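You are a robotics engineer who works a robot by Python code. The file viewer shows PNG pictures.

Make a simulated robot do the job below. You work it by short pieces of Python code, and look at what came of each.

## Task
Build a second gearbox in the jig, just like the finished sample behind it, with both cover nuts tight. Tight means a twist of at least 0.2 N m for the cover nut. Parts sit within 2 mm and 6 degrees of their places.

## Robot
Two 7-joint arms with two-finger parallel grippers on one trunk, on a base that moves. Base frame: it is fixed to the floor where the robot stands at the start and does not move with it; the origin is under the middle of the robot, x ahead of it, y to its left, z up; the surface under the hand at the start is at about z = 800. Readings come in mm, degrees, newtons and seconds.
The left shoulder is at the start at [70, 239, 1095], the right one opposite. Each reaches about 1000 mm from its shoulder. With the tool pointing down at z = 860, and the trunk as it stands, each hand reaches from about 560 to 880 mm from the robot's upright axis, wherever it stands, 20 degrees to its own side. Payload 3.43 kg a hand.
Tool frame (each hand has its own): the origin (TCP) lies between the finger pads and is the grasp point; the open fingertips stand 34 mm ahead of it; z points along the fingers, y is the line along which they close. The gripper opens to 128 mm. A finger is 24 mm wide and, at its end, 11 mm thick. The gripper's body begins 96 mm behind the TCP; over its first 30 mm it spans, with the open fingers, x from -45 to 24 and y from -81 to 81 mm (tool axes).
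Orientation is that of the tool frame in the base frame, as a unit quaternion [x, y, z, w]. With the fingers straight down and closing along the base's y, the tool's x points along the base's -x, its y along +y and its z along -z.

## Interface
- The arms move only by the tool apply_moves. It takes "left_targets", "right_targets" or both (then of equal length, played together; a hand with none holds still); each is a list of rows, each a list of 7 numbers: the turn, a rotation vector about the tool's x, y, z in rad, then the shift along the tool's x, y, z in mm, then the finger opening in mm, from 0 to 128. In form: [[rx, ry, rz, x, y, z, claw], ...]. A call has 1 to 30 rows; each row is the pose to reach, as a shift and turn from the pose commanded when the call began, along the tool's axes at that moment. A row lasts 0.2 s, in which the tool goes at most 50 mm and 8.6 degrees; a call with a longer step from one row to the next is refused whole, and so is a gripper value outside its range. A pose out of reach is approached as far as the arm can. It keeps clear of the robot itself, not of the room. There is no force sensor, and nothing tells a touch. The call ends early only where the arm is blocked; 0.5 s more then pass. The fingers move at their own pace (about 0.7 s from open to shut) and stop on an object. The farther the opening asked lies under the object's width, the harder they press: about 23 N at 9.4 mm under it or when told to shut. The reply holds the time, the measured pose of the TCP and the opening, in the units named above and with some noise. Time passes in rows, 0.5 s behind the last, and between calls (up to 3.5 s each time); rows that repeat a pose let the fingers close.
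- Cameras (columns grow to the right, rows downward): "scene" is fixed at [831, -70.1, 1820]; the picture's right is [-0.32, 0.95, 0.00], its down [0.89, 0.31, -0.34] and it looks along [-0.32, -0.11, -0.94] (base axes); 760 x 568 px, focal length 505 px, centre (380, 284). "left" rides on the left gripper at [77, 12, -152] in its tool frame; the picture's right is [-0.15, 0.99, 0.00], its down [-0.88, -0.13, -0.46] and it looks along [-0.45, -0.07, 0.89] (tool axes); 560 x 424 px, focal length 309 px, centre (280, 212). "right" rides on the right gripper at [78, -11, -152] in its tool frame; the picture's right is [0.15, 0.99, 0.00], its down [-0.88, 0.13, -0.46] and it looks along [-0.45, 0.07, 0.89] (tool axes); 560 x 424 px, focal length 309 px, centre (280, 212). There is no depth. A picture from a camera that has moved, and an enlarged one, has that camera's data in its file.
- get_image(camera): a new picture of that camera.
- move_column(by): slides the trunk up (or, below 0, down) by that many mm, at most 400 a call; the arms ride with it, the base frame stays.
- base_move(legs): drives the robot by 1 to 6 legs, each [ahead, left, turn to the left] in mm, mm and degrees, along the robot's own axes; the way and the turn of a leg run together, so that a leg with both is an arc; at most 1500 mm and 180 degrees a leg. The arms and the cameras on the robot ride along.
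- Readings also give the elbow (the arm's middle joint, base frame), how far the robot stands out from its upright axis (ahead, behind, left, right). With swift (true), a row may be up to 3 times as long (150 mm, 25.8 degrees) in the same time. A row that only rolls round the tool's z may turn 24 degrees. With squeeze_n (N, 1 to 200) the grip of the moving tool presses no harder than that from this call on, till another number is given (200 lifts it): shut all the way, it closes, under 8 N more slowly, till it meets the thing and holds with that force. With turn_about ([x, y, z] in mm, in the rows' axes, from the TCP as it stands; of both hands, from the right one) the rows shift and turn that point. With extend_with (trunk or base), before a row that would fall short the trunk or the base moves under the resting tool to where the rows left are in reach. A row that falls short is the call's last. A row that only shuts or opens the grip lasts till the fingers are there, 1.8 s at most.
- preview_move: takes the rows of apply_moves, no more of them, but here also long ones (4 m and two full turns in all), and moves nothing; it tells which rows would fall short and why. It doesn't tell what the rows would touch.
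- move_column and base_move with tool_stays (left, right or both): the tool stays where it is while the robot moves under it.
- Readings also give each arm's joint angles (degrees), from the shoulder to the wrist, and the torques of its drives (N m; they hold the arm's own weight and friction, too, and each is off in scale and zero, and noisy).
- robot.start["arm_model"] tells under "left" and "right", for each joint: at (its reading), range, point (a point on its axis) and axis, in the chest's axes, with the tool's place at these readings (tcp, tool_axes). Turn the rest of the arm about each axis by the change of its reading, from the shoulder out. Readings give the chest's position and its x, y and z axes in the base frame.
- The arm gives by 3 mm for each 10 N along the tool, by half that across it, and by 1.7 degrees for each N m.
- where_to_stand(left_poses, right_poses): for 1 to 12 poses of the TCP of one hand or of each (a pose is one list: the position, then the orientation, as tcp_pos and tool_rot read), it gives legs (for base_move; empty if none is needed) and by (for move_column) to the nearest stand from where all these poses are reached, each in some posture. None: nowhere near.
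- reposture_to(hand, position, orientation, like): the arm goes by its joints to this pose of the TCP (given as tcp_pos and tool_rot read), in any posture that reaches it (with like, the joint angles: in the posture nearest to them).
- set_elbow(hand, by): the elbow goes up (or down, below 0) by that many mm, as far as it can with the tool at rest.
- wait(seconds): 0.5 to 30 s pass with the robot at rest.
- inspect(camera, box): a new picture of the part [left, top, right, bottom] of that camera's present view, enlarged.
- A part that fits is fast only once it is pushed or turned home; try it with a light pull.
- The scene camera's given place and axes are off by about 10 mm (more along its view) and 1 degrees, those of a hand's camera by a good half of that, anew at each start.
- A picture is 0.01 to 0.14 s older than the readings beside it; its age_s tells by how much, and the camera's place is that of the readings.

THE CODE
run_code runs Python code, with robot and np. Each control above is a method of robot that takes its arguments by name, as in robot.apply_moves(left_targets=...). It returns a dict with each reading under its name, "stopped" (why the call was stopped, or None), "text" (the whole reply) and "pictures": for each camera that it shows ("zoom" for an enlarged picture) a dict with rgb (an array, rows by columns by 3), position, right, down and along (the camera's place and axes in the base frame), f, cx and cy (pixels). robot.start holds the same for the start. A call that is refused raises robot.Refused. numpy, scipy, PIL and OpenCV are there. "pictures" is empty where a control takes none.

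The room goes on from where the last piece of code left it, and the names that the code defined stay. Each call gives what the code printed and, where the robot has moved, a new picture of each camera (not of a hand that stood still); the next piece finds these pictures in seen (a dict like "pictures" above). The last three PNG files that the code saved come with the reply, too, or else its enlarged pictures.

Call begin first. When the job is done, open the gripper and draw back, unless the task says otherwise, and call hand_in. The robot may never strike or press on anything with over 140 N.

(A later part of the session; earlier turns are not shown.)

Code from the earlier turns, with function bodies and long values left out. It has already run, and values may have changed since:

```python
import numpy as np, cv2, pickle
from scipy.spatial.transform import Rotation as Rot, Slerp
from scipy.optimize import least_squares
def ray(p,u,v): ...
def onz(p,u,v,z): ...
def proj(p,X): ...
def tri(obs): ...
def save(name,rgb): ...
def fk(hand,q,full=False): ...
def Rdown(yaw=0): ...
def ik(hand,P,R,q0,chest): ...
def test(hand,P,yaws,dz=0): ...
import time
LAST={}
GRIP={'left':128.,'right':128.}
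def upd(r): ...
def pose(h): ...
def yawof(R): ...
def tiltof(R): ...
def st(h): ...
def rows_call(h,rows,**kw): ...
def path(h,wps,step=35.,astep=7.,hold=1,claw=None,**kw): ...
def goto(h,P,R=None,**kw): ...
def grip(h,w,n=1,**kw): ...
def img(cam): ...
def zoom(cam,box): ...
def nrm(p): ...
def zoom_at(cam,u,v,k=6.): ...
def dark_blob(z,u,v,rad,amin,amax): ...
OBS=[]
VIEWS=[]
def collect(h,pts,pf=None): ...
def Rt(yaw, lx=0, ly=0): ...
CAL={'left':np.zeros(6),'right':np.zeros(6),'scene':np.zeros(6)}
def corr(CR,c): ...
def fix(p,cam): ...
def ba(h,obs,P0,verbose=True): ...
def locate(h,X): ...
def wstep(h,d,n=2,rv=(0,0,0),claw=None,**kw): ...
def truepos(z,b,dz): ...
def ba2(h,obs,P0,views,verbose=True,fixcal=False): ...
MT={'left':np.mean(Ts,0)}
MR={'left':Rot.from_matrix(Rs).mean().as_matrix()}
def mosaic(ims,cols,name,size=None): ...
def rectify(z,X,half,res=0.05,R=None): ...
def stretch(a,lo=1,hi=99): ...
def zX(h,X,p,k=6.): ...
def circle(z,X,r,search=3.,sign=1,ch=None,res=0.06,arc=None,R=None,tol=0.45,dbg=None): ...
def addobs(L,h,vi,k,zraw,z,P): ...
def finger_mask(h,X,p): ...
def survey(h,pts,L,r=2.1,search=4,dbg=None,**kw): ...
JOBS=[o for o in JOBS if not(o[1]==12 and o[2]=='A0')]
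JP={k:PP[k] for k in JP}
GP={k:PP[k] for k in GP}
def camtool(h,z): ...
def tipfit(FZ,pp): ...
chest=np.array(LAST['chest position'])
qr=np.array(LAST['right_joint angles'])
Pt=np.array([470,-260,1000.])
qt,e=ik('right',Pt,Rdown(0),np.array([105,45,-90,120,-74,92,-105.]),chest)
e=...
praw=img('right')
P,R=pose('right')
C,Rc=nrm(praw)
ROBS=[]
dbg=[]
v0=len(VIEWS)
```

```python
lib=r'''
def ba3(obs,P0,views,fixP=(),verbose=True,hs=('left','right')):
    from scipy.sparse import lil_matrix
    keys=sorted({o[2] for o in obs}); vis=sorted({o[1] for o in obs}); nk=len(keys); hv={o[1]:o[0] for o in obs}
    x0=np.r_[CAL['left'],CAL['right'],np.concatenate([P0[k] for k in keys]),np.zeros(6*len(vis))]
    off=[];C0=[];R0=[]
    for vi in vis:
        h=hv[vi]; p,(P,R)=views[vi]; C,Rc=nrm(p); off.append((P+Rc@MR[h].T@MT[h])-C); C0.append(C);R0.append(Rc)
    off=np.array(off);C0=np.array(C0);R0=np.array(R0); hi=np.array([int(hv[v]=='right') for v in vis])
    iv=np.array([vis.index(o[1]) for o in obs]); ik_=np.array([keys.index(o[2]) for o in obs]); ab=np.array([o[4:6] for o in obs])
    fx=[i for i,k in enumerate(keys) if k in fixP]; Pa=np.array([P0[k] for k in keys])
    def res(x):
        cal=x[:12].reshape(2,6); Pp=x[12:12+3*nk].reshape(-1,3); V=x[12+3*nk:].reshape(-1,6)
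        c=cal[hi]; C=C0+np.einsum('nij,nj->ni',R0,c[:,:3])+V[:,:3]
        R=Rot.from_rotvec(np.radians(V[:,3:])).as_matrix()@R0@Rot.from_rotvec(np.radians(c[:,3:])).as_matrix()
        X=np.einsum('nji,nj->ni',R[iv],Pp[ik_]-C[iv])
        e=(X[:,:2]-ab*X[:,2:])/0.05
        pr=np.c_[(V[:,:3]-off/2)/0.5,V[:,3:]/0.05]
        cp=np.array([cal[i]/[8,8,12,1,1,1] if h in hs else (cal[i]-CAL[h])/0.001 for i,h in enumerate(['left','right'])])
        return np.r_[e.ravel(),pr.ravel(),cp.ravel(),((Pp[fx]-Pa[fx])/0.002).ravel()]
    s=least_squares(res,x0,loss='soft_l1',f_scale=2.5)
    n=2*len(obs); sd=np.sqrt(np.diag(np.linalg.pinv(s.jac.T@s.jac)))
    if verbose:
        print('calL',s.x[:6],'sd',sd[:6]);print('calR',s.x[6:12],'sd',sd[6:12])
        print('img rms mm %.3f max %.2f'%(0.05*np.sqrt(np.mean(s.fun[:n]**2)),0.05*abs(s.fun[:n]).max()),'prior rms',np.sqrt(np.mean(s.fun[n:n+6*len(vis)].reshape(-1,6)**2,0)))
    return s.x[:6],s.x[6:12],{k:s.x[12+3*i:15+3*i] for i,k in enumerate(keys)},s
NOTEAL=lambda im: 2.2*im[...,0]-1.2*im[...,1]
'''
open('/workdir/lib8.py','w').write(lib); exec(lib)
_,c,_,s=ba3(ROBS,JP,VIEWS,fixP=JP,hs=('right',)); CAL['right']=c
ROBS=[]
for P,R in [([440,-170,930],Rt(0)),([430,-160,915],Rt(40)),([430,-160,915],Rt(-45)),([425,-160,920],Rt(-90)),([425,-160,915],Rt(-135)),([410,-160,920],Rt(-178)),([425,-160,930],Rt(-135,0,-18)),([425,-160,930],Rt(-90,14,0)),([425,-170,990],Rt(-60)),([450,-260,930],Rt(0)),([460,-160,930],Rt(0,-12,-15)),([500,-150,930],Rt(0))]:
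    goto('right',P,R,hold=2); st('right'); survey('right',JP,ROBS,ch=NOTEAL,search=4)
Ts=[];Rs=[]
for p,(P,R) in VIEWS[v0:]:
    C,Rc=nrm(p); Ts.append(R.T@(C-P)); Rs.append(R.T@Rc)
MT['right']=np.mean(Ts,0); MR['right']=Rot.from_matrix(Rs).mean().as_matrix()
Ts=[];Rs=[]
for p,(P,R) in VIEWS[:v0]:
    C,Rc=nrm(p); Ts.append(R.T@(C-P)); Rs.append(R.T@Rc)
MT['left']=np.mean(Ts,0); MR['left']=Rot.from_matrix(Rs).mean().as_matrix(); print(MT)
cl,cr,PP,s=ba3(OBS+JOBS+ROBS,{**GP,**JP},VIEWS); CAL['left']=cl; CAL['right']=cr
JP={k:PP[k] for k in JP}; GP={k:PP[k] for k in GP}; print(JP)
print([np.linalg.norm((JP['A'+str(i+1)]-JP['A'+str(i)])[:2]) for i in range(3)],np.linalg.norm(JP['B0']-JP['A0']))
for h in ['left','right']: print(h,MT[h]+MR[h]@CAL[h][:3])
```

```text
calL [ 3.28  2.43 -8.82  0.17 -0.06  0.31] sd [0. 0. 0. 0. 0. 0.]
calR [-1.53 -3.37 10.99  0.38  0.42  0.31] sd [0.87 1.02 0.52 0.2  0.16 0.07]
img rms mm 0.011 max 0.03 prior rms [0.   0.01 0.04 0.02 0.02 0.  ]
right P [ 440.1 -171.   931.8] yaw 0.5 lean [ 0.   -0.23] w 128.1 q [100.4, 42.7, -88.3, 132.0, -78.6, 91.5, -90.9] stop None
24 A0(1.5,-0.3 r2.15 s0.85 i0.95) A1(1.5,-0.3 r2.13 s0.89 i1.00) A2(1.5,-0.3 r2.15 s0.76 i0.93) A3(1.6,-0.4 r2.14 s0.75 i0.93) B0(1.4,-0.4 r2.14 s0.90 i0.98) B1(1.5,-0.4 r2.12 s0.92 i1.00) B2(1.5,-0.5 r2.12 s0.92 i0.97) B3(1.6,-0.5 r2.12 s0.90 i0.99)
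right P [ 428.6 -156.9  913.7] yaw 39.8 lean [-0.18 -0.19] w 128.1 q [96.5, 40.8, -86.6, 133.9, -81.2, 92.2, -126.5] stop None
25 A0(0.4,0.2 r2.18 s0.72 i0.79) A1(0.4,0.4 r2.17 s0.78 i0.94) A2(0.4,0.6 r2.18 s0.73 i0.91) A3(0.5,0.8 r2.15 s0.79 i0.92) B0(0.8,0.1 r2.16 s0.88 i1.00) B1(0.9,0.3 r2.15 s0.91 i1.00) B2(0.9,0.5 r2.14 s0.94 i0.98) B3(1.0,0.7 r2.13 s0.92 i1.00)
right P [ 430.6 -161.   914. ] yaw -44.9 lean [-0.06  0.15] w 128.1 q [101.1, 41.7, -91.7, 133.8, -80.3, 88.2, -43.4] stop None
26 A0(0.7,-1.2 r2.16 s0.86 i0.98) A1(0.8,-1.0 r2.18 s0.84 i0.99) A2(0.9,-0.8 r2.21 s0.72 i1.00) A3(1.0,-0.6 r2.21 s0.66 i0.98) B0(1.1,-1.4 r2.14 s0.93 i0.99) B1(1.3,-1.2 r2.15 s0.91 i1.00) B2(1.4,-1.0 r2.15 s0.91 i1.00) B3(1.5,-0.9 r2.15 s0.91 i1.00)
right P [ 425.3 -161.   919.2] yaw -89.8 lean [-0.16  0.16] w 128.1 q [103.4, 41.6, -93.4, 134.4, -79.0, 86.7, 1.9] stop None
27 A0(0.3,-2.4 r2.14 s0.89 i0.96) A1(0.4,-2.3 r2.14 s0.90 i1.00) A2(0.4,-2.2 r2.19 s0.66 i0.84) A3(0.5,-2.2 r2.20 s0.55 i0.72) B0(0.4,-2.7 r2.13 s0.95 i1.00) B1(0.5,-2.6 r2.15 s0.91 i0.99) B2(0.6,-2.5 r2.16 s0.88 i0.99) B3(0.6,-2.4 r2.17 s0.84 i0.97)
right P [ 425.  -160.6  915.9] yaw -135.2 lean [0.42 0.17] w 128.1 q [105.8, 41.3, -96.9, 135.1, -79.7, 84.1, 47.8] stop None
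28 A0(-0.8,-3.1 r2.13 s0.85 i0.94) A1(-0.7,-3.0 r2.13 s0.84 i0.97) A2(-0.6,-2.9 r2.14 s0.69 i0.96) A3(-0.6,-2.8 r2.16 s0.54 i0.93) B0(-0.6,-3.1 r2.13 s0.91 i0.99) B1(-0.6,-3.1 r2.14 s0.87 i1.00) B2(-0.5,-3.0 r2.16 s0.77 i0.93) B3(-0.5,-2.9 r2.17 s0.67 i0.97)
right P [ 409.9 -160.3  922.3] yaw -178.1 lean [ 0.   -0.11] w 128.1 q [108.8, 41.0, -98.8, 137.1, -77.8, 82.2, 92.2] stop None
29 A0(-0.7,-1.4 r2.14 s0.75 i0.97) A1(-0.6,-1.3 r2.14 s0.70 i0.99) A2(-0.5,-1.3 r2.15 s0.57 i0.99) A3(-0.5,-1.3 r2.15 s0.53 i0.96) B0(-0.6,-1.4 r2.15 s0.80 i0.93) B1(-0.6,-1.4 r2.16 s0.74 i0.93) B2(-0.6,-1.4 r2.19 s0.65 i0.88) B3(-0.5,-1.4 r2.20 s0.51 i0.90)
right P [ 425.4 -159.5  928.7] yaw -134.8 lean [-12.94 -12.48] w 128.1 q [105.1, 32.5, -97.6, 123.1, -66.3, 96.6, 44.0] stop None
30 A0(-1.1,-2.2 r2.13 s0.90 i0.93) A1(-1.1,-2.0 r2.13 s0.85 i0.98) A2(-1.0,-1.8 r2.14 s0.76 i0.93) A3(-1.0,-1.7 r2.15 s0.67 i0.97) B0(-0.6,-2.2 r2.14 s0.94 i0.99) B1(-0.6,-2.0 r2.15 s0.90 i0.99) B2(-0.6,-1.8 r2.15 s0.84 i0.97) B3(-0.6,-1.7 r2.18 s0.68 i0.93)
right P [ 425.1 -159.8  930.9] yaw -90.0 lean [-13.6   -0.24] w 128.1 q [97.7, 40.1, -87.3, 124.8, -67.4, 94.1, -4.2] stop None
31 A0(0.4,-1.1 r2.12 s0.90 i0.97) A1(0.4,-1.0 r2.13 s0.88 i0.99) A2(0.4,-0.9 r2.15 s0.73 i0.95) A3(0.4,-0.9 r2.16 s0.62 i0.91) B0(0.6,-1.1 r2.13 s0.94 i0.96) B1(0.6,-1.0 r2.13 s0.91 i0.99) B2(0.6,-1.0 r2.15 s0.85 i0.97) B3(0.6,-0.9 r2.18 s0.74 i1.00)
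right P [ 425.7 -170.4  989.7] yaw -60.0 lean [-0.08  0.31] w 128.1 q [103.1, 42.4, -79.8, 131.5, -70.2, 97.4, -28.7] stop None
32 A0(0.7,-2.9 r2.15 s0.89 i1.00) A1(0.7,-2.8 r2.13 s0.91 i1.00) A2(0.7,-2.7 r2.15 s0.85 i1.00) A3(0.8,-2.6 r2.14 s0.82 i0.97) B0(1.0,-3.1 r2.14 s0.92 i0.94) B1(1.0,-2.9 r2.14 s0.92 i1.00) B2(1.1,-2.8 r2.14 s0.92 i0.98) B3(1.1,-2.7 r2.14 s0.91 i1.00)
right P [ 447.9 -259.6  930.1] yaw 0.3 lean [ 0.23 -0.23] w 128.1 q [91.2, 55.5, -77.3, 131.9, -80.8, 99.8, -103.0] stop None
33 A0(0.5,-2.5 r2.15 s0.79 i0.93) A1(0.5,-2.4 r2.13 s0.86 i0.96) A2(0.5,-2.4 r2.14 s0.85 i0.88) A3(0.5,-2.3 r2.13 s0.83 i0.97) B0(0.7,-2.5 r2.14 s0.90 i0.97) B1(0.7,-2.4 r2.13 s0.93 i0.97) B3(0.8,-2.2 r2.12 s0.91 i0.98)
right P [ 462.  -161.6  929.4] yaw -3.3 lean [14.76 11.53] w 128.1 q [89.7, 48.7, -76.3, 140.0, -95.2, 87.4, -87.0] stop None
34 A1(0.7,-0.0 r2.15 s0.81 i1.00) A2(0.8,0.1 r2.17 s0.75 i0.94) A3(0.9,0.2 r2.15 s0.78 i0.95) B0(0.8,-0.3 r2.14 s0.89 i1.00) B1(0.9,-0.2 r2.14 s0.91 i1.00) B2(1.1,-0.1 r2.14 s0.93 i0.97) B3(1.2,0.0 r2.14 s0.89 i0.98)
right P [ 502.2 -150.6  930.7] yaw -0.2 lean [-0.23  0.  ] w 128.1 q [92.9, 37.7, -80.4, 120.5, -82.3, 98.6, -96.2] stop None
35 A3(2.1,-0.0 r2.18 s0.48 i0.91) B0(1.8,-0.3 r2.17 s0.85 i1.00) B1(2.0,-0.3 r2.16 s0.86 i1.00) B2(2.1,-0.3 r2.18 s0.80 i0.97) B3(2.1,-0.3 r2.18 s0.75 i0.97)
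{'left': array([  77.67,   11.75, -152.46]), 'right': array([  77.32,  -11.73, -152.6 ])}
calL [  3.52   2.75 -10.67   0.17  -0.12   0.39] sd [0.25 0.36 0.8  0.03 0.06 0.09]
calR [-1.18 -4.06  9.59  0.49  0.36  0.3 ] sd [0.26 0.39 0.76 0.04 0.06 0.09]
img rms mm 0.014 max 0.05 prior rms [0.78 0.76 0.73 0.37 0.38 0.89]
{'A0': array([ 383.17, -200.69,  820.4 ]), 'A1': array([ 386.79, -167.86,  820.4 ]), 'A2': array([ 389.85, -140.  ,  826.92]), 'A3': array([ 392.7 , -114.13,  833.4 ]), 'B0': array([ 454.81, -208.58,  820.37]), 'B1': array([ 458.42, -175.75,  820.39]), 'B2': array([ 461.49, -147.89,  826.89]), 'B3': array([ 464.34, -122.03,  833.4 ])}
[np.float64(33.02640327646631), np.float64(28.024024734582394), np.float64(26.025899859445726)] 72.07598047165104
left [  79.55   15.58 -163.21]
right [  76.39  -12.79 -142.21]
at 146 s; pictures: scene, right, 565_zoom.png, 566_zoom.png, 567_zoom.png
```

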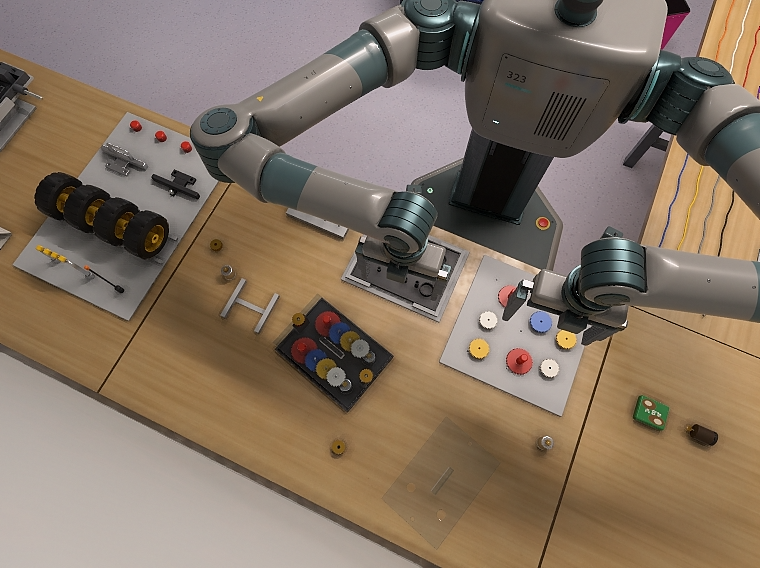

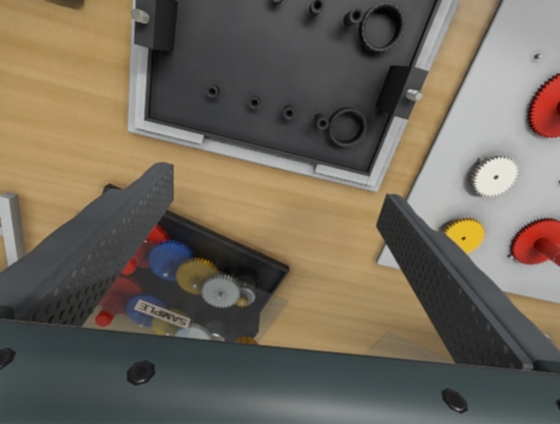

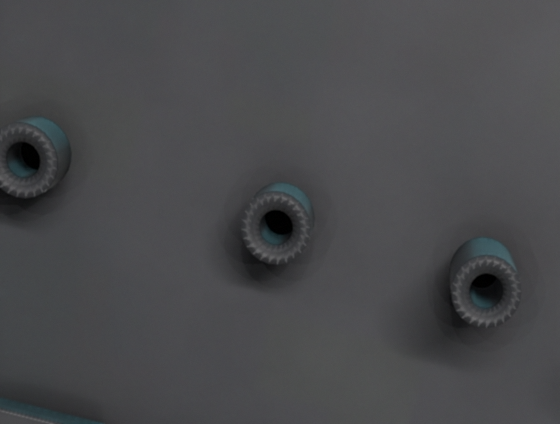

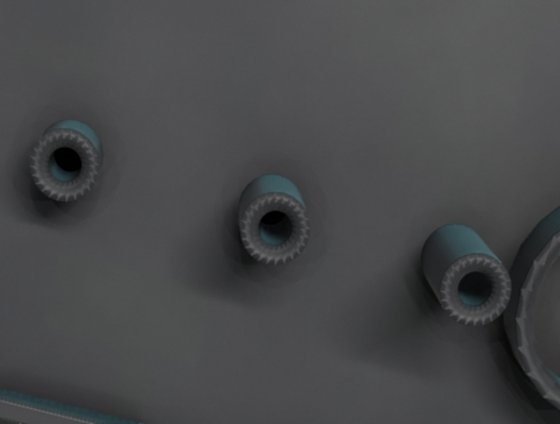

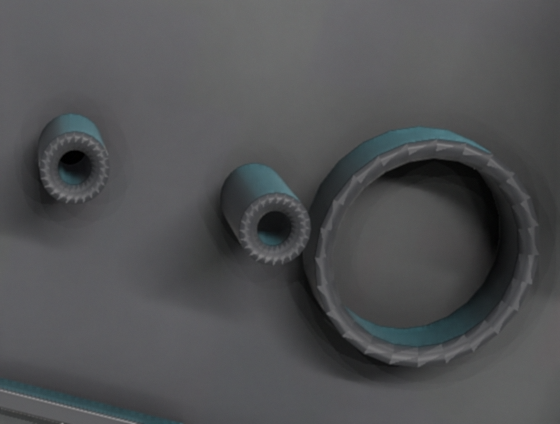

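```python
# exact jig model
JY=np.degrees(np.arctan2(*(np.mean([JP['B%d'%i]-JP['A%d'%i] for i in range(4)],0)[[1,0]])))
RJ=Rot.from_euler('z',JY,degrees=True).as_matrix()
JM={r_+str(i):np.array([sx*36.,y,z]) for r_,sx in (('A',-1),('B',1)) for i,(y,z) in enumerate([(0,0),(33,0),(61,6.5),(87,13)])}
JO=np.mean([JP[k]-RJ@JM[k] for k in JM],0); print(JY,JO)
JP={k:JO+RJ@JM[k] for k in JM}
cl,cr,PP,s=ba3(OBS+JOBS+ROBS,{**GP,**JP},VIEWS,fixP=JP); CAL['left']=cl; CAL['right']=cr; GP={k:PP[k] for k in GP}; print(GP)
for h in ['left','right']: print(h,MT[h]+MR[h]@CAL[h][:3])
path('right',[([450,-250,930],Rt(0)),([395,-372,915],Rt(0))]); st('right')
FZR={}; ims=[]
for w in [128,70,20]:
    grip('right',w,2); p=camtool('right',img('right')); ww=LAST['right_gripper_width']
    for s_ in (-1,1):
        u,v=proj(p,[0,s_*ww/2,34]); z=camtool('right',zoom_at('right',u,v)); FZR[w,s_]=(z,ww)
        o=z['rgb'].copy()
        for x in (-12,0,12):
            a=proj(z,[x,s_*ww/2,34]); cv2.circle(o,(int(a[0]),int(a[1])),2,(255,0,0),-1)
        ims.append(o)
mosaic(ims,2,'m.png')
```

```text
-6.287966591067299 [ 418.99 -204.6   820.4 ]
calL [  3.53   2.71 -10.44   0.17  -0.12   0.39] sd [0.18 0.19 0.16 0.03 0.03 0.02]
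calR [-1.19 -4.14  9.82  0.49  0.36  0.31] sd [0.2  0.2  0.15 0.03 0.03 0.02]
img rms mm 0.014 max 0.05 prior rms [0.79 0.77 0.72 0.38 0.37 0.88]
{'blue1': array([459.21, 144.82, 817.36]), 'blue2': array([413.05, 205.9 , 817.51]), 'wh1': array([489.91,  40.82, 817.2 ]), 'wh2': array([547.93, 181.56, 817.42]), 'yel1': array([553.73,  37.84, 817.4 ]), 'yel2': array([478.51, 201.42, 817.39])}
left [  79.48   15.58 -162.98]
right [  76.36  -12.8  -141.97]
right P [ 392.6 -371.2  915.9] yaw 0.3 lean [0.11 0.23] w 128.1 q [88.1, 76.2, -75.6, 137.2, -81.2, 98.6, -118.6] stop None
at 151 s; pictures: scene, right, m.png
```

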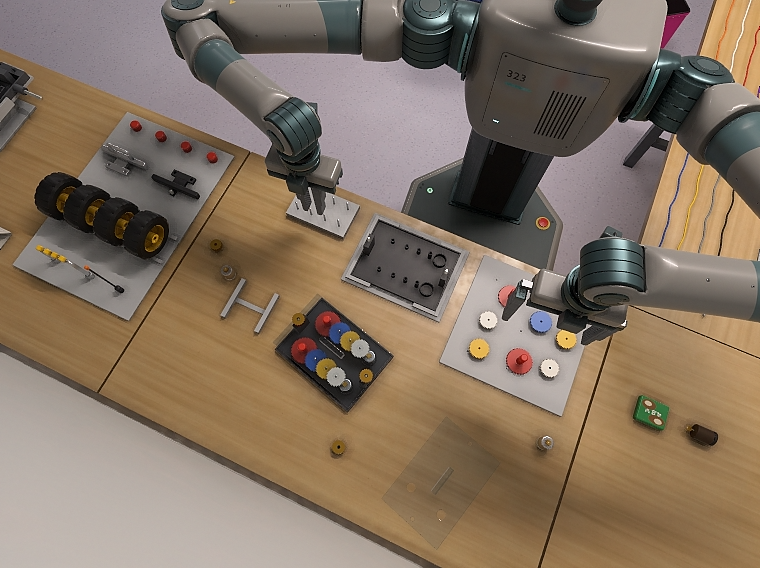

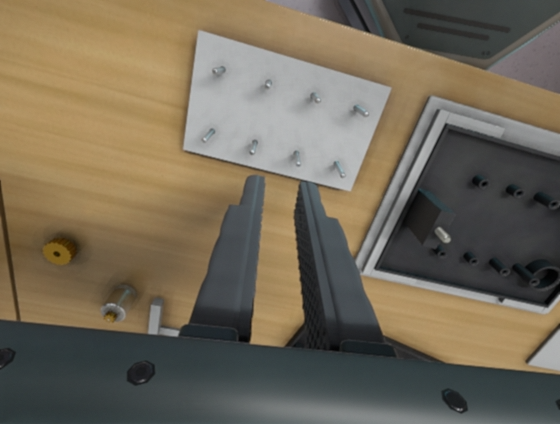

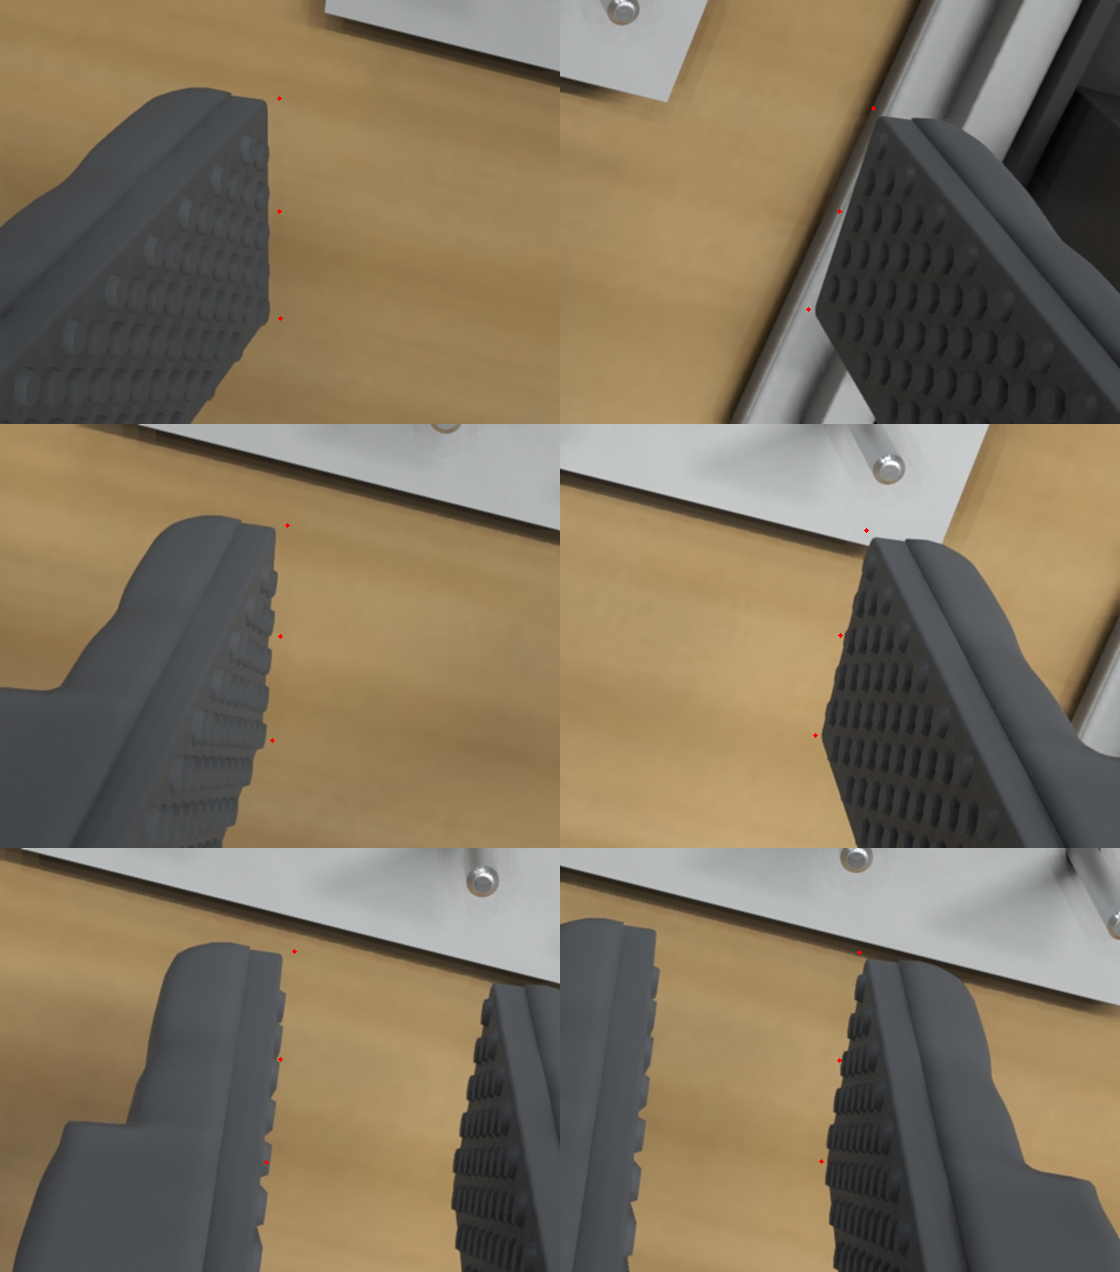

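```python
tipfit(FZR,{-1:{128:(267,101),70:(276,104),20:(282,106)},1:{128:(316,117),70:(313,114),20:(307,112)}})
grip('right',128,2)
p=fix(img('right'),'right')
px={'P0':(217,71),'P1':(267,86),'P2':(316,100),'P3':(366,113),'Q0':(205,139),'Q1':(252,151),'Q2':(298,163),'Q3':(343,175)}
PT={k:onz(p,u,v,845) for k,(u,v) in px.items()}; print(PT)
ims=[]
for k,X in PT.items():
    z=zX('right',X,p); ims.append(stretch(rectify(z,X,9,0.06),0.1,99.9))
goto('right',[380,-372,915],Rt(-90)); st('right'); p=fix(img('right'),'right')
for k,X in PT.items():
    z=zX('right',X,p); ims.append(stretch(rectify(z,X,9,0.06),0.1,99.9))
mosaic(ims,4,'m.png')
```

```text
-1 (array([11.49, -1.15, 34.03]), [np.float64(0.044184998447435425), np.float64(0.04890312191193912), np.float64(0.04300231208693872)])
1 (array([10.84,  1.1 , 35.01]), [np.float64(0.12287940660454143), np.float64(0.09805874833869276), np.float64(0.09933992735599904)])
{'P0': array([ 329.59, -421.64,  845.  ]), 'P1': array([ 333.58, -389.52,  845.  ]), 'P2': array([ 337.24, -356.75,  845.  ]), 'P3': array([ 340.33, -322.09,  845.  ]), 'Q0': array([ 373.5 , -427.24,  845.  ]), 'Q1': array([ 377.11, -394.37,  845.  ]), 'Q2': array([ 380.97, -360.91,  845.  ]), 'Q3': array([ 385.09, -326.83,  845.  ])}
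right P [ 381.4 -370.5  914.2] yaw -90.3 lean [ 0.57 -0.08] w 128.0 q [86.0, 77.4, -74.1, 139.9, -82.2, 98.2, -26.9] stop None
at 155 s; pictures: scene, right, m.png
```

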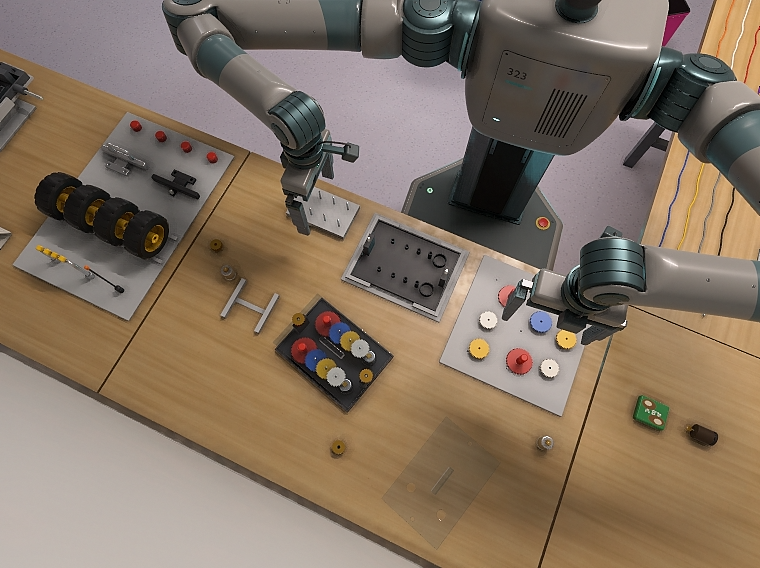

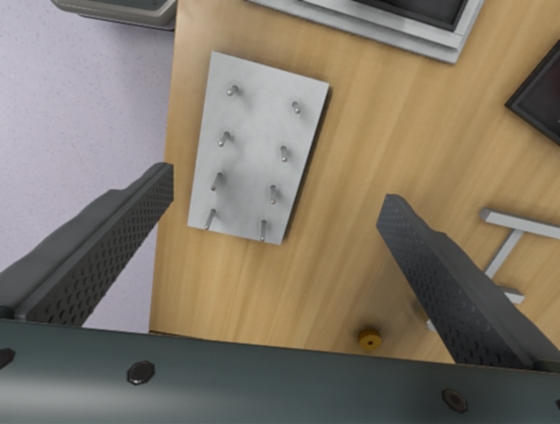

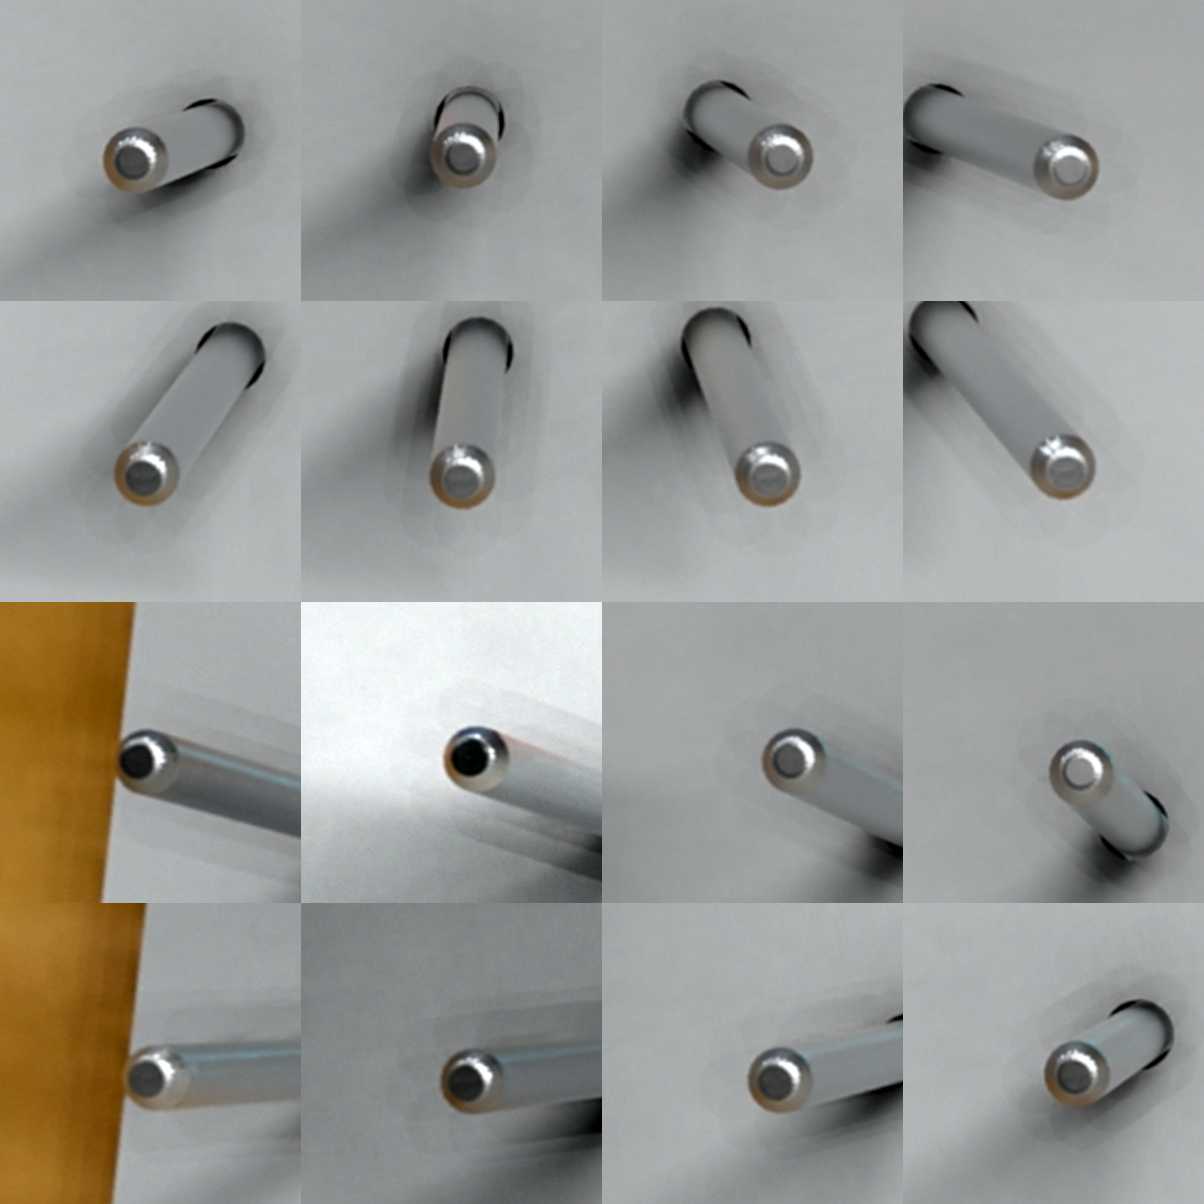

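```python
PT={k:X+[1,-1,-2] for k,X in PT.items()}
POBS=[]; dbg=[]
def survey2(h,pts,L,r,search,dbg=None,mininl=0.5,**kw):
    praw=img(h); p=fix(praw,h); vi=len(VIEWS); VIEWS.append((praw,pose(h))); out=[]
    for k,X in pts.items():
        if not finger_mask(h,X,p): continue
        u,v=proj(p,X); zr=zoom_at(h,u,v); z=fix(zr,h)
        P,rr,sc,inl=circle(z,X,r,search,dbg=dbg,**kw)
        out.append('%s(%.1f,%.1f r%.2f s%.2f i%.2f)'%(k,*(P-X)[:2],rr,sc,inl))
        if inl>mininl and abs(rr-r)<0.15: addobs(L,h,vi,k,zr,z,P)
    print(vi,' '.join(out))
survey2('right',PT,POBS,1.97,3.2,dbg,sign=0,tol=0.3,ch=2)
for P,R in [([385,-375,915],Rt(-45)),([385,-375,915],Rt(-6)),([400,-350,915],Rt(-6,0,-12))]:
    goto('right',P,R,hold=2); st('right'); survey2('right',PT,POBS,1.97,3.2,dbg,sign=0,tol=0.3,ch=2)
mosaic(dbg,8,'m.png',(150,150))
cl,cr,PP,s=ba3(POBS,PT,VIEWS,hs=()); print(PP)
```

```text
36 P0(-0.7,-0.4 r1.98 s0.40 i0.60) P1(-0.9,1.6 r1.98 s0.80 i0.78) P2(-0.7,3.0 r1.96 s0.84 i0.79) P3(0.0,2.4 r1.97 s0.76 i0.87) Q0(0.6,0.1 r2.00 s0.46 i0.80) Q1(0.8,1.4 r1.97 s0.85 i0.87) Q2(0.8,2.1 r1.97 s0.93 i0.97) Q3(0.4,2.1 r1.98 s0.76 i0.90)
right P [ 384.8 -374.6  913.1] yaw -44.9 lean [-0.06  0.15] w 128.0 q [83.3, 77.4, -71.5, 138.4, -81.9, 98.9, -73.6] stop None
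37 P0(0.1,-0.9 r1.98 s0.84 i0.86) P1(-0.1,1.1 r1.98 s0.88 i1.00) P2(-0.0,2.4 r1.99 s0.71 i0.84) P3(0.6,1.8 r1.99 s0.72 i0.91) Q0(1.4,-0.3 r1.97 s0.67 i0.73) Q1(1.5,1.0 r1.98 s0.86 i0.93) Q2(1.4,1.6 r1.98 s0.82 i0.93) Q3(1.0,1.6 r1.99 s0.85 i0.93)
right P [ 382.6 -376.3  915.9] yaw -6.0 lean [-0.02 -0.34] w 128.0 q [84.0, 77.2, -71.6, 138.7, -81.7, 99.6, -112.2] stop None
38 P0(-0.1,0.7 r1.99 s0.75 i0.85) P1(-0.4,2.7 r1.99 s0.58 i0.78) P2(-0.0,3.3 r1.79 s0.20 i0.31) P3(0.4,3.4 r1.99 s0.46 i0.86) Q0(1.0,1.4 r1.98 s0.82 i0.92) Q1(1.2,2.6 r1.98 s0.82 i0.88) Q2(1.1,3.2 r1.98 s0.66 i0.88) Q3(0.7,3.2 r1.98 s0.75 i0.87)
right P [ 399.6 -353.6  914.5] yaw -6.0 lean [ 9.42 -1.29] w 128.0 q [83.6, 75.4, -70.8, 144.2, -90.0, 96.5, -106.1] stop None
39 P0(-0.6,0.2 r1.97 s0.79 i0.89) P1(-0.8,1.9 r1.97 s0.82 i0.96) P2(-0.7,3.0 r1.97 s0.74 i0.86) P3(-0.0,2.3 r1.97 s0.74 i0.88) Q0(0.3,0.8 r1.97 s0.77 i0.82) Q1(0.5,1.8 r1.97 s0.86 i0.92) Q2(0.4,2.2 r1.97 s0.81 i0.86) Q3(0.0,2.0 r1.97 s0.86 i0.88)
calL [  3.53   2.71 -10.44   0.17  -0.12   0.39] sd [0. 0. 0. 0. 0. 0.]
calR [-1.19 -4.14  9.82  0.49  0.36  0.31] sd [0. 0. 0. 0. 0. 0.]
img rms mm 0.010 max 0.02 prior rms [0.44 0.36 1.39 0.38 0.18 0.89]
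{'P0': array([ 330.53, -422.26,  842.54]), 'P1': array([ 334.31, -388.17,  842.46]), 'P2': array([ 338.1 , -354.05,  842.46]), 'P3': array([ 341.89, -319.93,  842.44]), 'Q0': array([ 375.67, -427.25,  842.56]), 'Q1': array([ 379.5 , -393.14,  842.53]), 'Q2': array([ 383.31, -359.04,  842.48]), 'Q3': array([ 387.04, -324.93,  842.48])}
at 160 s; pictures: scene, right, m.png
```

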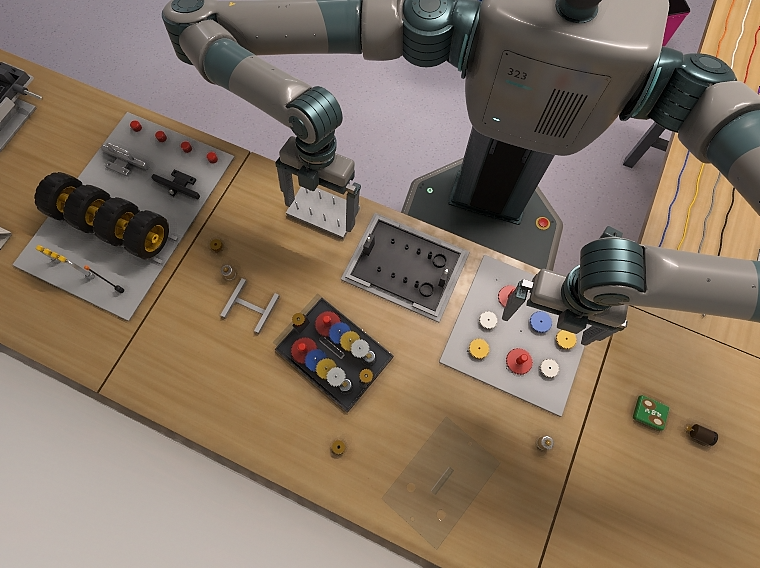

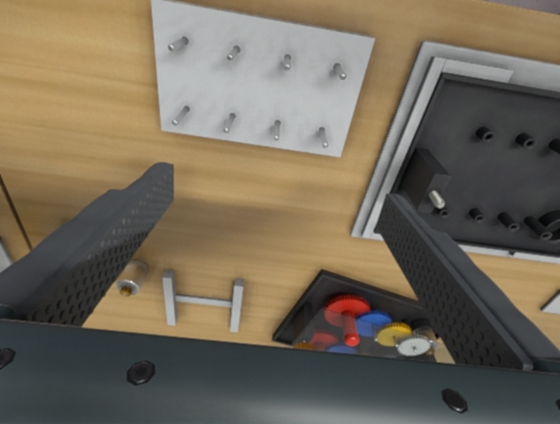

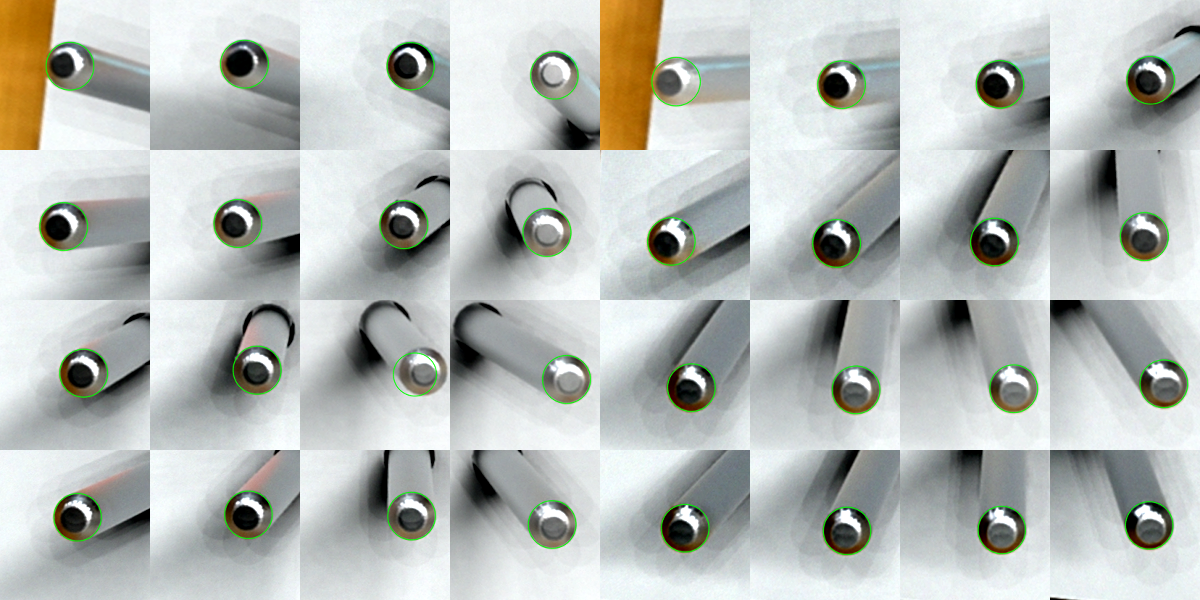

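```python
PT=PP
chest=np.array(LAST['chest position']); print(chest, LAST['trunk travel left (down, up)'])
for dz in [0,120,200]:
    print(dz)
    for h,Ps,yw in [('right',[[336,-320,865],[336,-320,925],[330,-422,865],[385,-200,873],[385,-200,925],[395,-114,925],[464,-122,873]],-6),('left',[[390,-114,870],[390,-200,860],[413,205,840],[413,205,930],[455,-208,860]],84)]:
        q0=np.array([75,60,-80,135,-95,95,-110. if h=='right' else 0])
        for P in Ps:
            q,e=ik(h,np.array(P,float),Rdown(yw),q0,chest+[0,0,dz]); print(' ',h,P,np.round(q),round(e,1))
```

```text
[   3.6   -0.9 1098.3] [-578.0, 362.0]
0
  right [336, -320, 865] [  45.   63.  -35.  142.  -87.  113. -103.] 34.9
  right [336, -320, 925] [ 62.  65. -41. 142. -75. 113. -98.] 29.9
  right [330, -422, 865] [  52.   91.  -53.  142.  -89.   89. -123.] 3.3
  right [385, -200, 873] [ 65.  43. -58. 142. -89. 113. -80.] 4.1
  right [385, -200, 925] [ 89.  48. -76. 142. -79.  99. -79.] 0.0
  right [395, -114, 925] [ 90.  33. -78. 137. -81.  98. -70.] 0.0
  right [464, -122, 873] [ 82.  35. -79. 127. -91.  99. -83.] 0.0
  left [390, -114, 870] [ 87.  -0. -87. 114. -91.  94.  18.] 0.0
  left [390, -200, 860] [ 82. -12. -84. 100. -96.  99.  15.] 0.0
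  left [413, 205, 840] [ 78.  48. -80. 138. -95.  97.  -7.] 0.0
  left [413, 205, 930] [ 88.  47. -74. 137. -80. 101.  -6.] 0.0
  left [455, -208, 860] [ 86. -11. -86.  90. -94.  95.   4.] 0.0
120
  right [336, -320, 865] [  29.   65.  -45.  142. -112.   99. -108.] 16.3
  right [336, -320, 925] [  35.   64.  -38.  142.  -99.  107. -107.] 30.3
  right [330, -422, 865] [  65.   88.  -89.  139. -110.   75. -120.] 0.0
  right [385, -200, 873] [  65.   48.  -84.  140. -110.   94.  -84.] 0.0
  right [385, -200, 925] [  71.   48.  -79.  142. -101.   98.  -82.] 0.1
  right [395, -114, 925] [  73.   33.  -82.  137. -101.   99.  -72.] 0.0
  right [464, -122, 873] [  69.   35.  -84.  124. -107.   94.  -87.] 0.0
  left [390, -114, 870] [  70.    1.  -90.  111. -108.   97.   14.] 0.0
  left [390, -200, 860] [  70.  -11.  -91.   97. -109.   95.   11.] 0.0
  left [413, 205, 840] [  66.   48.  -89.  133. -113.   89.  -11.] 0.0
  left [413, 205, 930] [ 76.  48. -84. 138. -99.  94.  -8.] 0.0
  left [455, -208, 860] [  72.  -11.  -90.   87. -107.   92.    1.] 0.0
200
  right [336, -320, 865] [  54.   69.  -91.  139. -125.   78. -100.] 0.0
  right [336, -320, 925] [  30.   66.  -51.  142. -116.   95. -107.] 9.7
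  right [330, -422, 865] [  56.   83.  -94.  133. -120.   66. -117.] 0.0
  right [385, -200, 873] [  57.   48.  -87.  134. -121.   89.  -88.] 0.0
  right [385, -200, 925] [  62.   48.  -85.  138. -114.   93.  -86.] 0.0
  right [395, -114, 925] [  64.   34.  -87.  133. -113.   96.  -77.] 0.0
  right [464, -122, 873] [  62.   34.  -87.  119. -116.   89.  -90.] 0.0
  left [390, -114, 870] [  63.    1.  -95.  107. -117.   93.   10.] 0.0
  left [390, -200, 860] [  63.  -10.  -96.   92. -116.   90.    8.] 0.0
  left [413, 205, 840] [  59.   47.  -93.  127. -122.   83.  -13.] 0.0
  left [413, 205, 930] [  67.   48.  -88.  134. -111.   90.  -10.] 0.0
  left [455, -208, 860] [  66.  -11.  -94.   82. -114.   87.   -2.] 0.0
at 160 s; pictures: none, as the robot has not moved
```

```python
S=img('scene')
for k,(u,v,z) in {'bin foot':(662,50,0),'bin top':(690,12,300),'leg':(625,165,0),'base front L':(557,262,100),'base R':(405,210,100),'top':(400,0,0),'top2':(660,0,0)}.items(): print(k,onz(S,u,v,z))
for P in [[-300,-250,0],[-400,-250,0],[-400,0,0],[-400,250,0]]: print(P,proj(S,P))
z=zoom('scene',[380,0,760,284])
```

```text
bin foot [-1286.04   573.17     0.  ]
bin top [-1166.34   544.07   300.  ]
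leg [-618.61  516.39    0.  ]
base front L [-44.35 317.84 100.  ]
base R [ -66.91 -277.08  100.  ]
top [-1185.85  -660.48     0.  ]
top2 [-1590.62   519.4      0.  ]
[-300, -250, 0] [427.45 175.91]
[-400, -250, 0] [434.44 156.39]
[-400, 0, 0] [492.03 173.1 ]
[-400, 250, 0] [551.13 190.25]
at 160 s; pictures: 645_zoom.png
```

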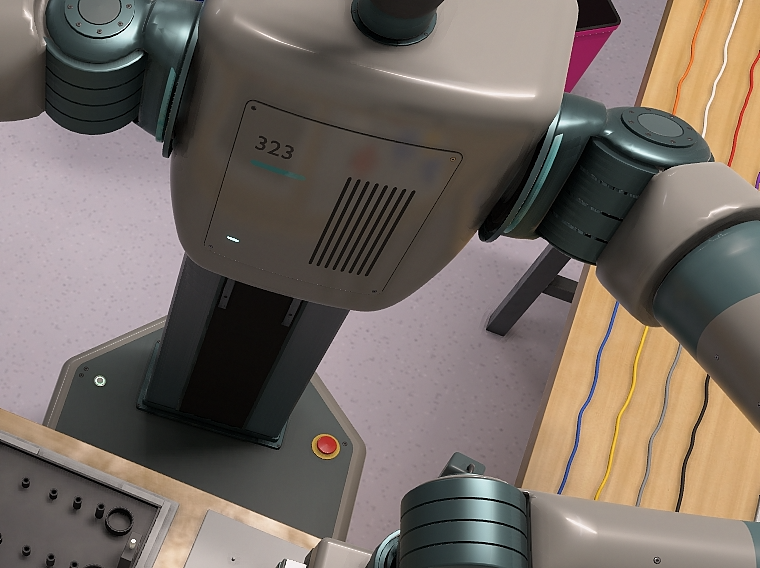

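```python
goto('right',[430,-360,940],Rt(-6.3))
r=upd(robot.base_move(legs=[[-90,0,0]])); print(r['stopped'],r['robot x, y, heading']); st('right'); st('left')
lib=r'''
def tool_from_cam(h,C,Rc):
    Rt_=Rc@Rot.from_rotvec(np.radians(-CAL[h][3:])).as_matrix()@MR[h].T
    return C-Rt_@(MT[h]+MR[h]@CAL[h][:3]),Rt_
def withpose(z,C,Rc):
    q=dict(z); q.update(position=C,right=Rc[:,0],down=Rc[:,1],along=Rc[:,2]); return q
def loc(h,lms,nmax=5,search=3.,dbg=None,verbose=True,block=None,guess=None):
    """lms: name -> (X, r, kwargs). Returns true tool pose (P,R) and a picture with the true camera pose"""
    praw=img(h); p=fix(praw,h); C0,R0=nrm(p)
    Pm=pose(h)[0]; Pp,Rp=tool_from_cam(h,C0,R0); C0=C0+(Pm-Pp)/2
    if guess is not None: C0=C0+guess
    p=withpose(p,C0,R0)
    ks=[k for k,(X,r,kw) in lms.items() if finger_mask(h,X,p) and not (block and block(X,p))]
    obs=[]; out=[]; todo=list(ks)
    while todo and len(obs)<nmax:
        if obs: todo.sort(key=lambda k:-min(np.linalg.norm(lms[k][0]-lms[o[0]][0]) for o in obs))
        k=todo.pop(0); X,r,kw=lms[k]; u,v=proj(p,X); z=withpose(zoom_at(h,u,v),C0,R0)
        P,rr,sc,inl=circle(z,X,r,search,dbg=dbg,**kw)
        good=inl>0.55 and abs(rr-r)<0.12+0.015*r
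        out.append(k+('' if good else '!'))
        if good:
            u,v=proj(z,P); obs.append((k,X,(u-z['cx'])/z['f'],(v-z['cy'])/z['f']))
    if not obs:
        print('no landmarks',out); P,R=tool_from_cam(h,C0,R0); return P,R,p
    Xs=np.array([o[1] for o in obs]); ab=np.array([o[2:] for o in obs])
    def res(x):
        R=Rot.from_rotvec(np.radians(x[3:])).as_matrix()@R0; X=(Xs-C0-x[:3])@R
        return np.r_[((X[:,:2]-ab*X[:,2:])/0.04).ravel(),x[:3]/1.0,x[3:]/0.06]
    s=least_squares(res,np.zeros(6),loss='soft_l1',f_scale=2.)
    C=C0+s.x[:3]; Rc=Rot.from_rotvec(np.radians(s.x[3:])).as_matrix()@R0
    P,R=tool_from_cam(h,C,Rc)
    if verbose: print('  loc',h,'P',P,'yaw %.2f'%yawof(R),'lean',tiltof(R),'d',s.x[:3],'maxres %.2f'%(0.04*abs(s.fun[:2*len(obs)]).max()),','.join(out))
    return P,R,withpose(praw,C,Rc)
def delta(h,Pn,Rn,Pt,Rt_=None,step=12.,astep=4.,hold=1,claw=None,**kw):
    """moves by the difference between a known present pose and a target pose"""
    d=Rn.T@(np.array(Pt,float)-Pn); rv=np.zeros(3) if Rt_ is None else Rot.from_matrix(Rn.T@Rt_).as_rotvec()
    n=max(1,int(np.ceil(np.linalg.norm(d)/step)),int(np.ceil(np.degrees(np.linalg.norm(rv))/astep))); c=GRIP[h] if claw is None else claw
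    rows=[list(rv*min(i+1,n)/n)+list(d*min(i+1,n)/n)+[c] for i in range(n+hold)]
    return rows_call(h,rows,**kw)
BOSS=lambda X:(X,2.14,dict(ch=NOTEAL))
PIN=lambda X:(X,1.98,dict(sign=0,tol=0.3,ch=2))
'''
open('/workdir/lib9.py','w').write(lib); exec(lib)
goto('right',[383,-330,910],Rt(-6.3),claw=16); st('right')
t=time.time(); P,R,p=loc('right',{k:PIN(X) for k,X in PT.items()},search=4); print(time.time()-t)
```

```text
None [-91.6, 0.1, 0.3]
right P [ 340.4 -360.5  941. ] yaw -6.3 lean [0.26 0.56] w 128.0 q [86.1, 70.6, -69.9, 131.4, -80.1, 102.6, -112.1] stop None
left P [431.5 118.4 999.5] yaw 0.2 lean [-0.46  0.11] w 128.1 q [109.7, 32.9, -93.0, 112.8, -71.7, 90.9, -100.3] stop None
right P [ 383.9 -330.2  911.7] yaw -6.4 lean [0.01 0.11] w 16.0 q [83.0, 63.3, -72.0, 126.3, -85.7, 101.1, -110.7] stop None
  loc right P [ 383.49 -330.53  911.3 ] yaw -6.41 lean [-0.04  0.18] d [-0.52 -0.17 -0.56] maxres 0.02 P0,Q3,Q1,P2,P3
1.8474626541137695
at 164 s; pictures: scene, right, left, 652_zoom.png, 653_zoom.png, 654_zoom.png
```

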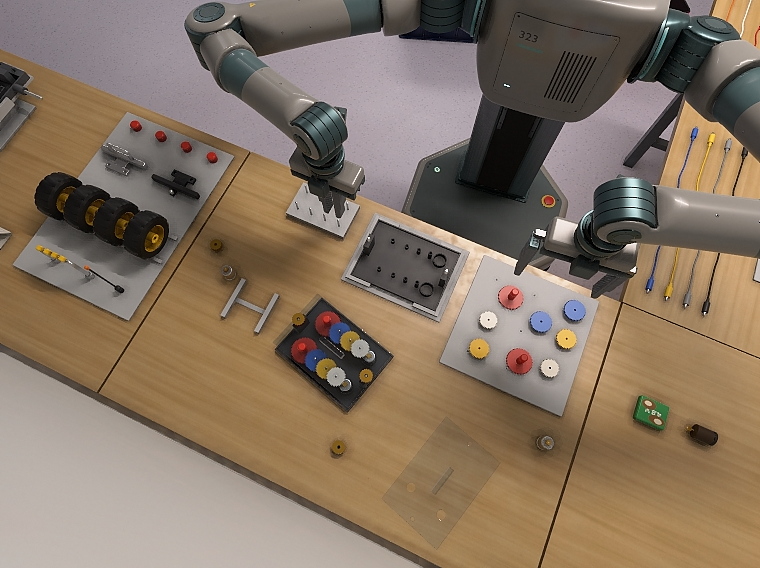

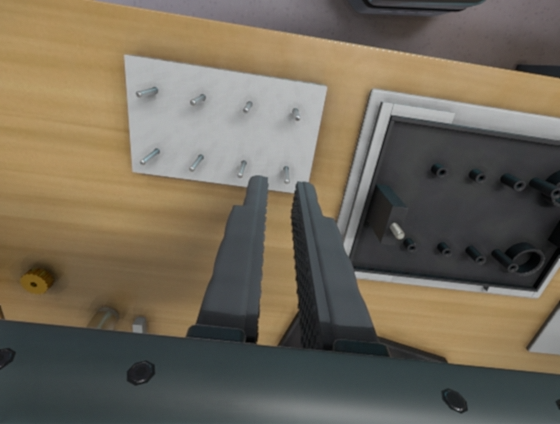

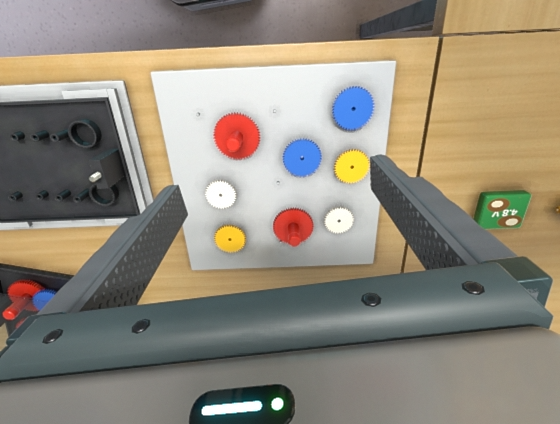

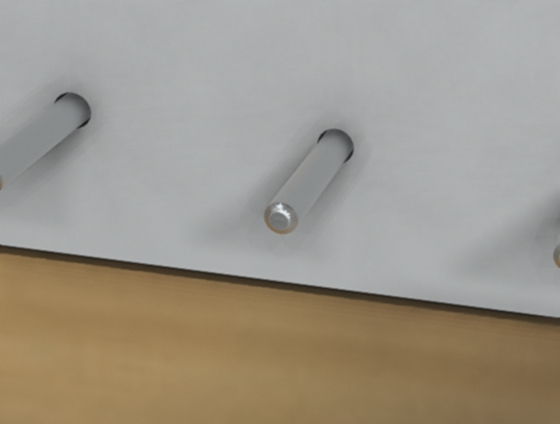

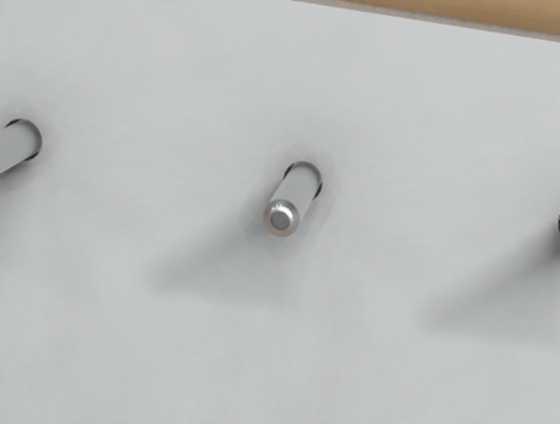

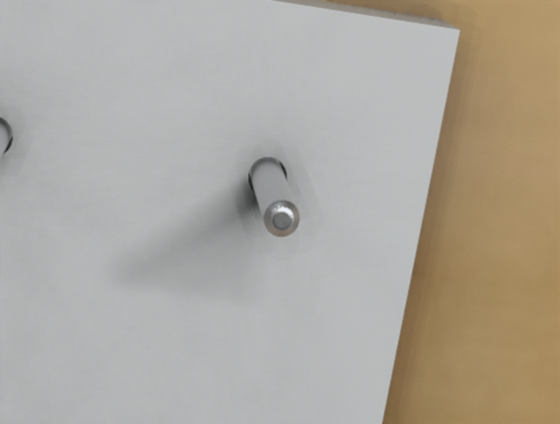

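```python
RP=Rt(JY)
BLK={k:PIN(X) for k,X in PT.items()}
def servo(h,lms,Pt,R_t,tol=0.3,ztol=0.8,n=4,**kw):
    for i in range(n+1):
        P,R,p=loc(h,lms,**kw)
        e=Pt-P; ea=np.degrees(Rot.from_matrix(R_t@R.T).as_rotvec())
        if (np.linalg.norm(e[:2])<tol and abs(e[2])<ztol and np.linalg.norm(ea[:2])<0.35) or i==n: break
        g=1. if np.linalg.norm(e)>1.5 else 0.8
        delta(h,P,R,P+e*g,R_t if np.linalg.norm(ea)>0.25 else None)
    print('  servo err',e,ea)
    return P,R,p
X=PT['Q3']; Pg=X-RP@[6,0,0]; Pg[2]=865.5
P,R,p=servo('right',BLK,Pg+[0,0,17],RP,tol=0.6,nmax=4)
delta('right',P,R,Pg,RP,step=6)
P,R,p=servo('right',{k:v for k,v in BLK.items() if k!='Q3'},Pg,RP,nmax=4)
z=zX('right',X,p,4)
```

```text
loc right P [ 383.48 -330.53  911.31] yaw -6.41 lean [-0.04  0.18] d [-0.52 -0.17 -0.56] maxres 0.01 P0,Q3,Q1,P2
  loc right P [ 392.72 -325.02  880.91] yaw -6.39 lean [-0.   0.1] d [0.05 0.44 0.95] maxres 0.02 P0,Q3,Q1,P2
  loc right P [ 393.24 -326.05  882.2 ] yaw -6.41 lean [0.11 0.06] d [0.06 0.18 0.11] maxres 0.01 P0,Q3,Q1,P2
  servo err [-0.23  0.46  0.3 ] [-0.06  0.11  0.12]
  loc right P [ 392.4  -325.2   866.94] yaw -6.37 lean [0.1  0.21] d [ 1.13  0.61 -0.02] maxres 0.03 P0,P3,Q1,P2
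  loc right P [ 393.28 -325.81  865.61] yaw -6.38 lean [0.13 0.18] d [-0.77  0.37 -0.46] maxres 0.03 P0,P3,Q1,P2
  loc right P [ 393.37 -325.98  865.31] yaw -6.40 lean [0.13 0.18] d [-0.73  0.3  -0.56] maxres 0.03 P0,P3,Q1,P2
  loc right P [ 393.33 -325.98  865.32] yaw -6.40 lean [0.13 0.17] d [-0.77  0.31 -0.55] maxres 0.03 P0,P3,Q1,P2
  loc right P [ 392.76 -325.17  865.21] yaw -6.41 lean [0.06 0.17] d [-0.24  0.2  -0.53] maxres 0.02 P0,P3,Q1,P2
  servo err [ 0.25 -0.41  0.29] [-0.17  0.06  0.12]
at 169 s; pictures: scene, right, 701_zoom.png, 702_zoom.png, 703_zoom.png
```

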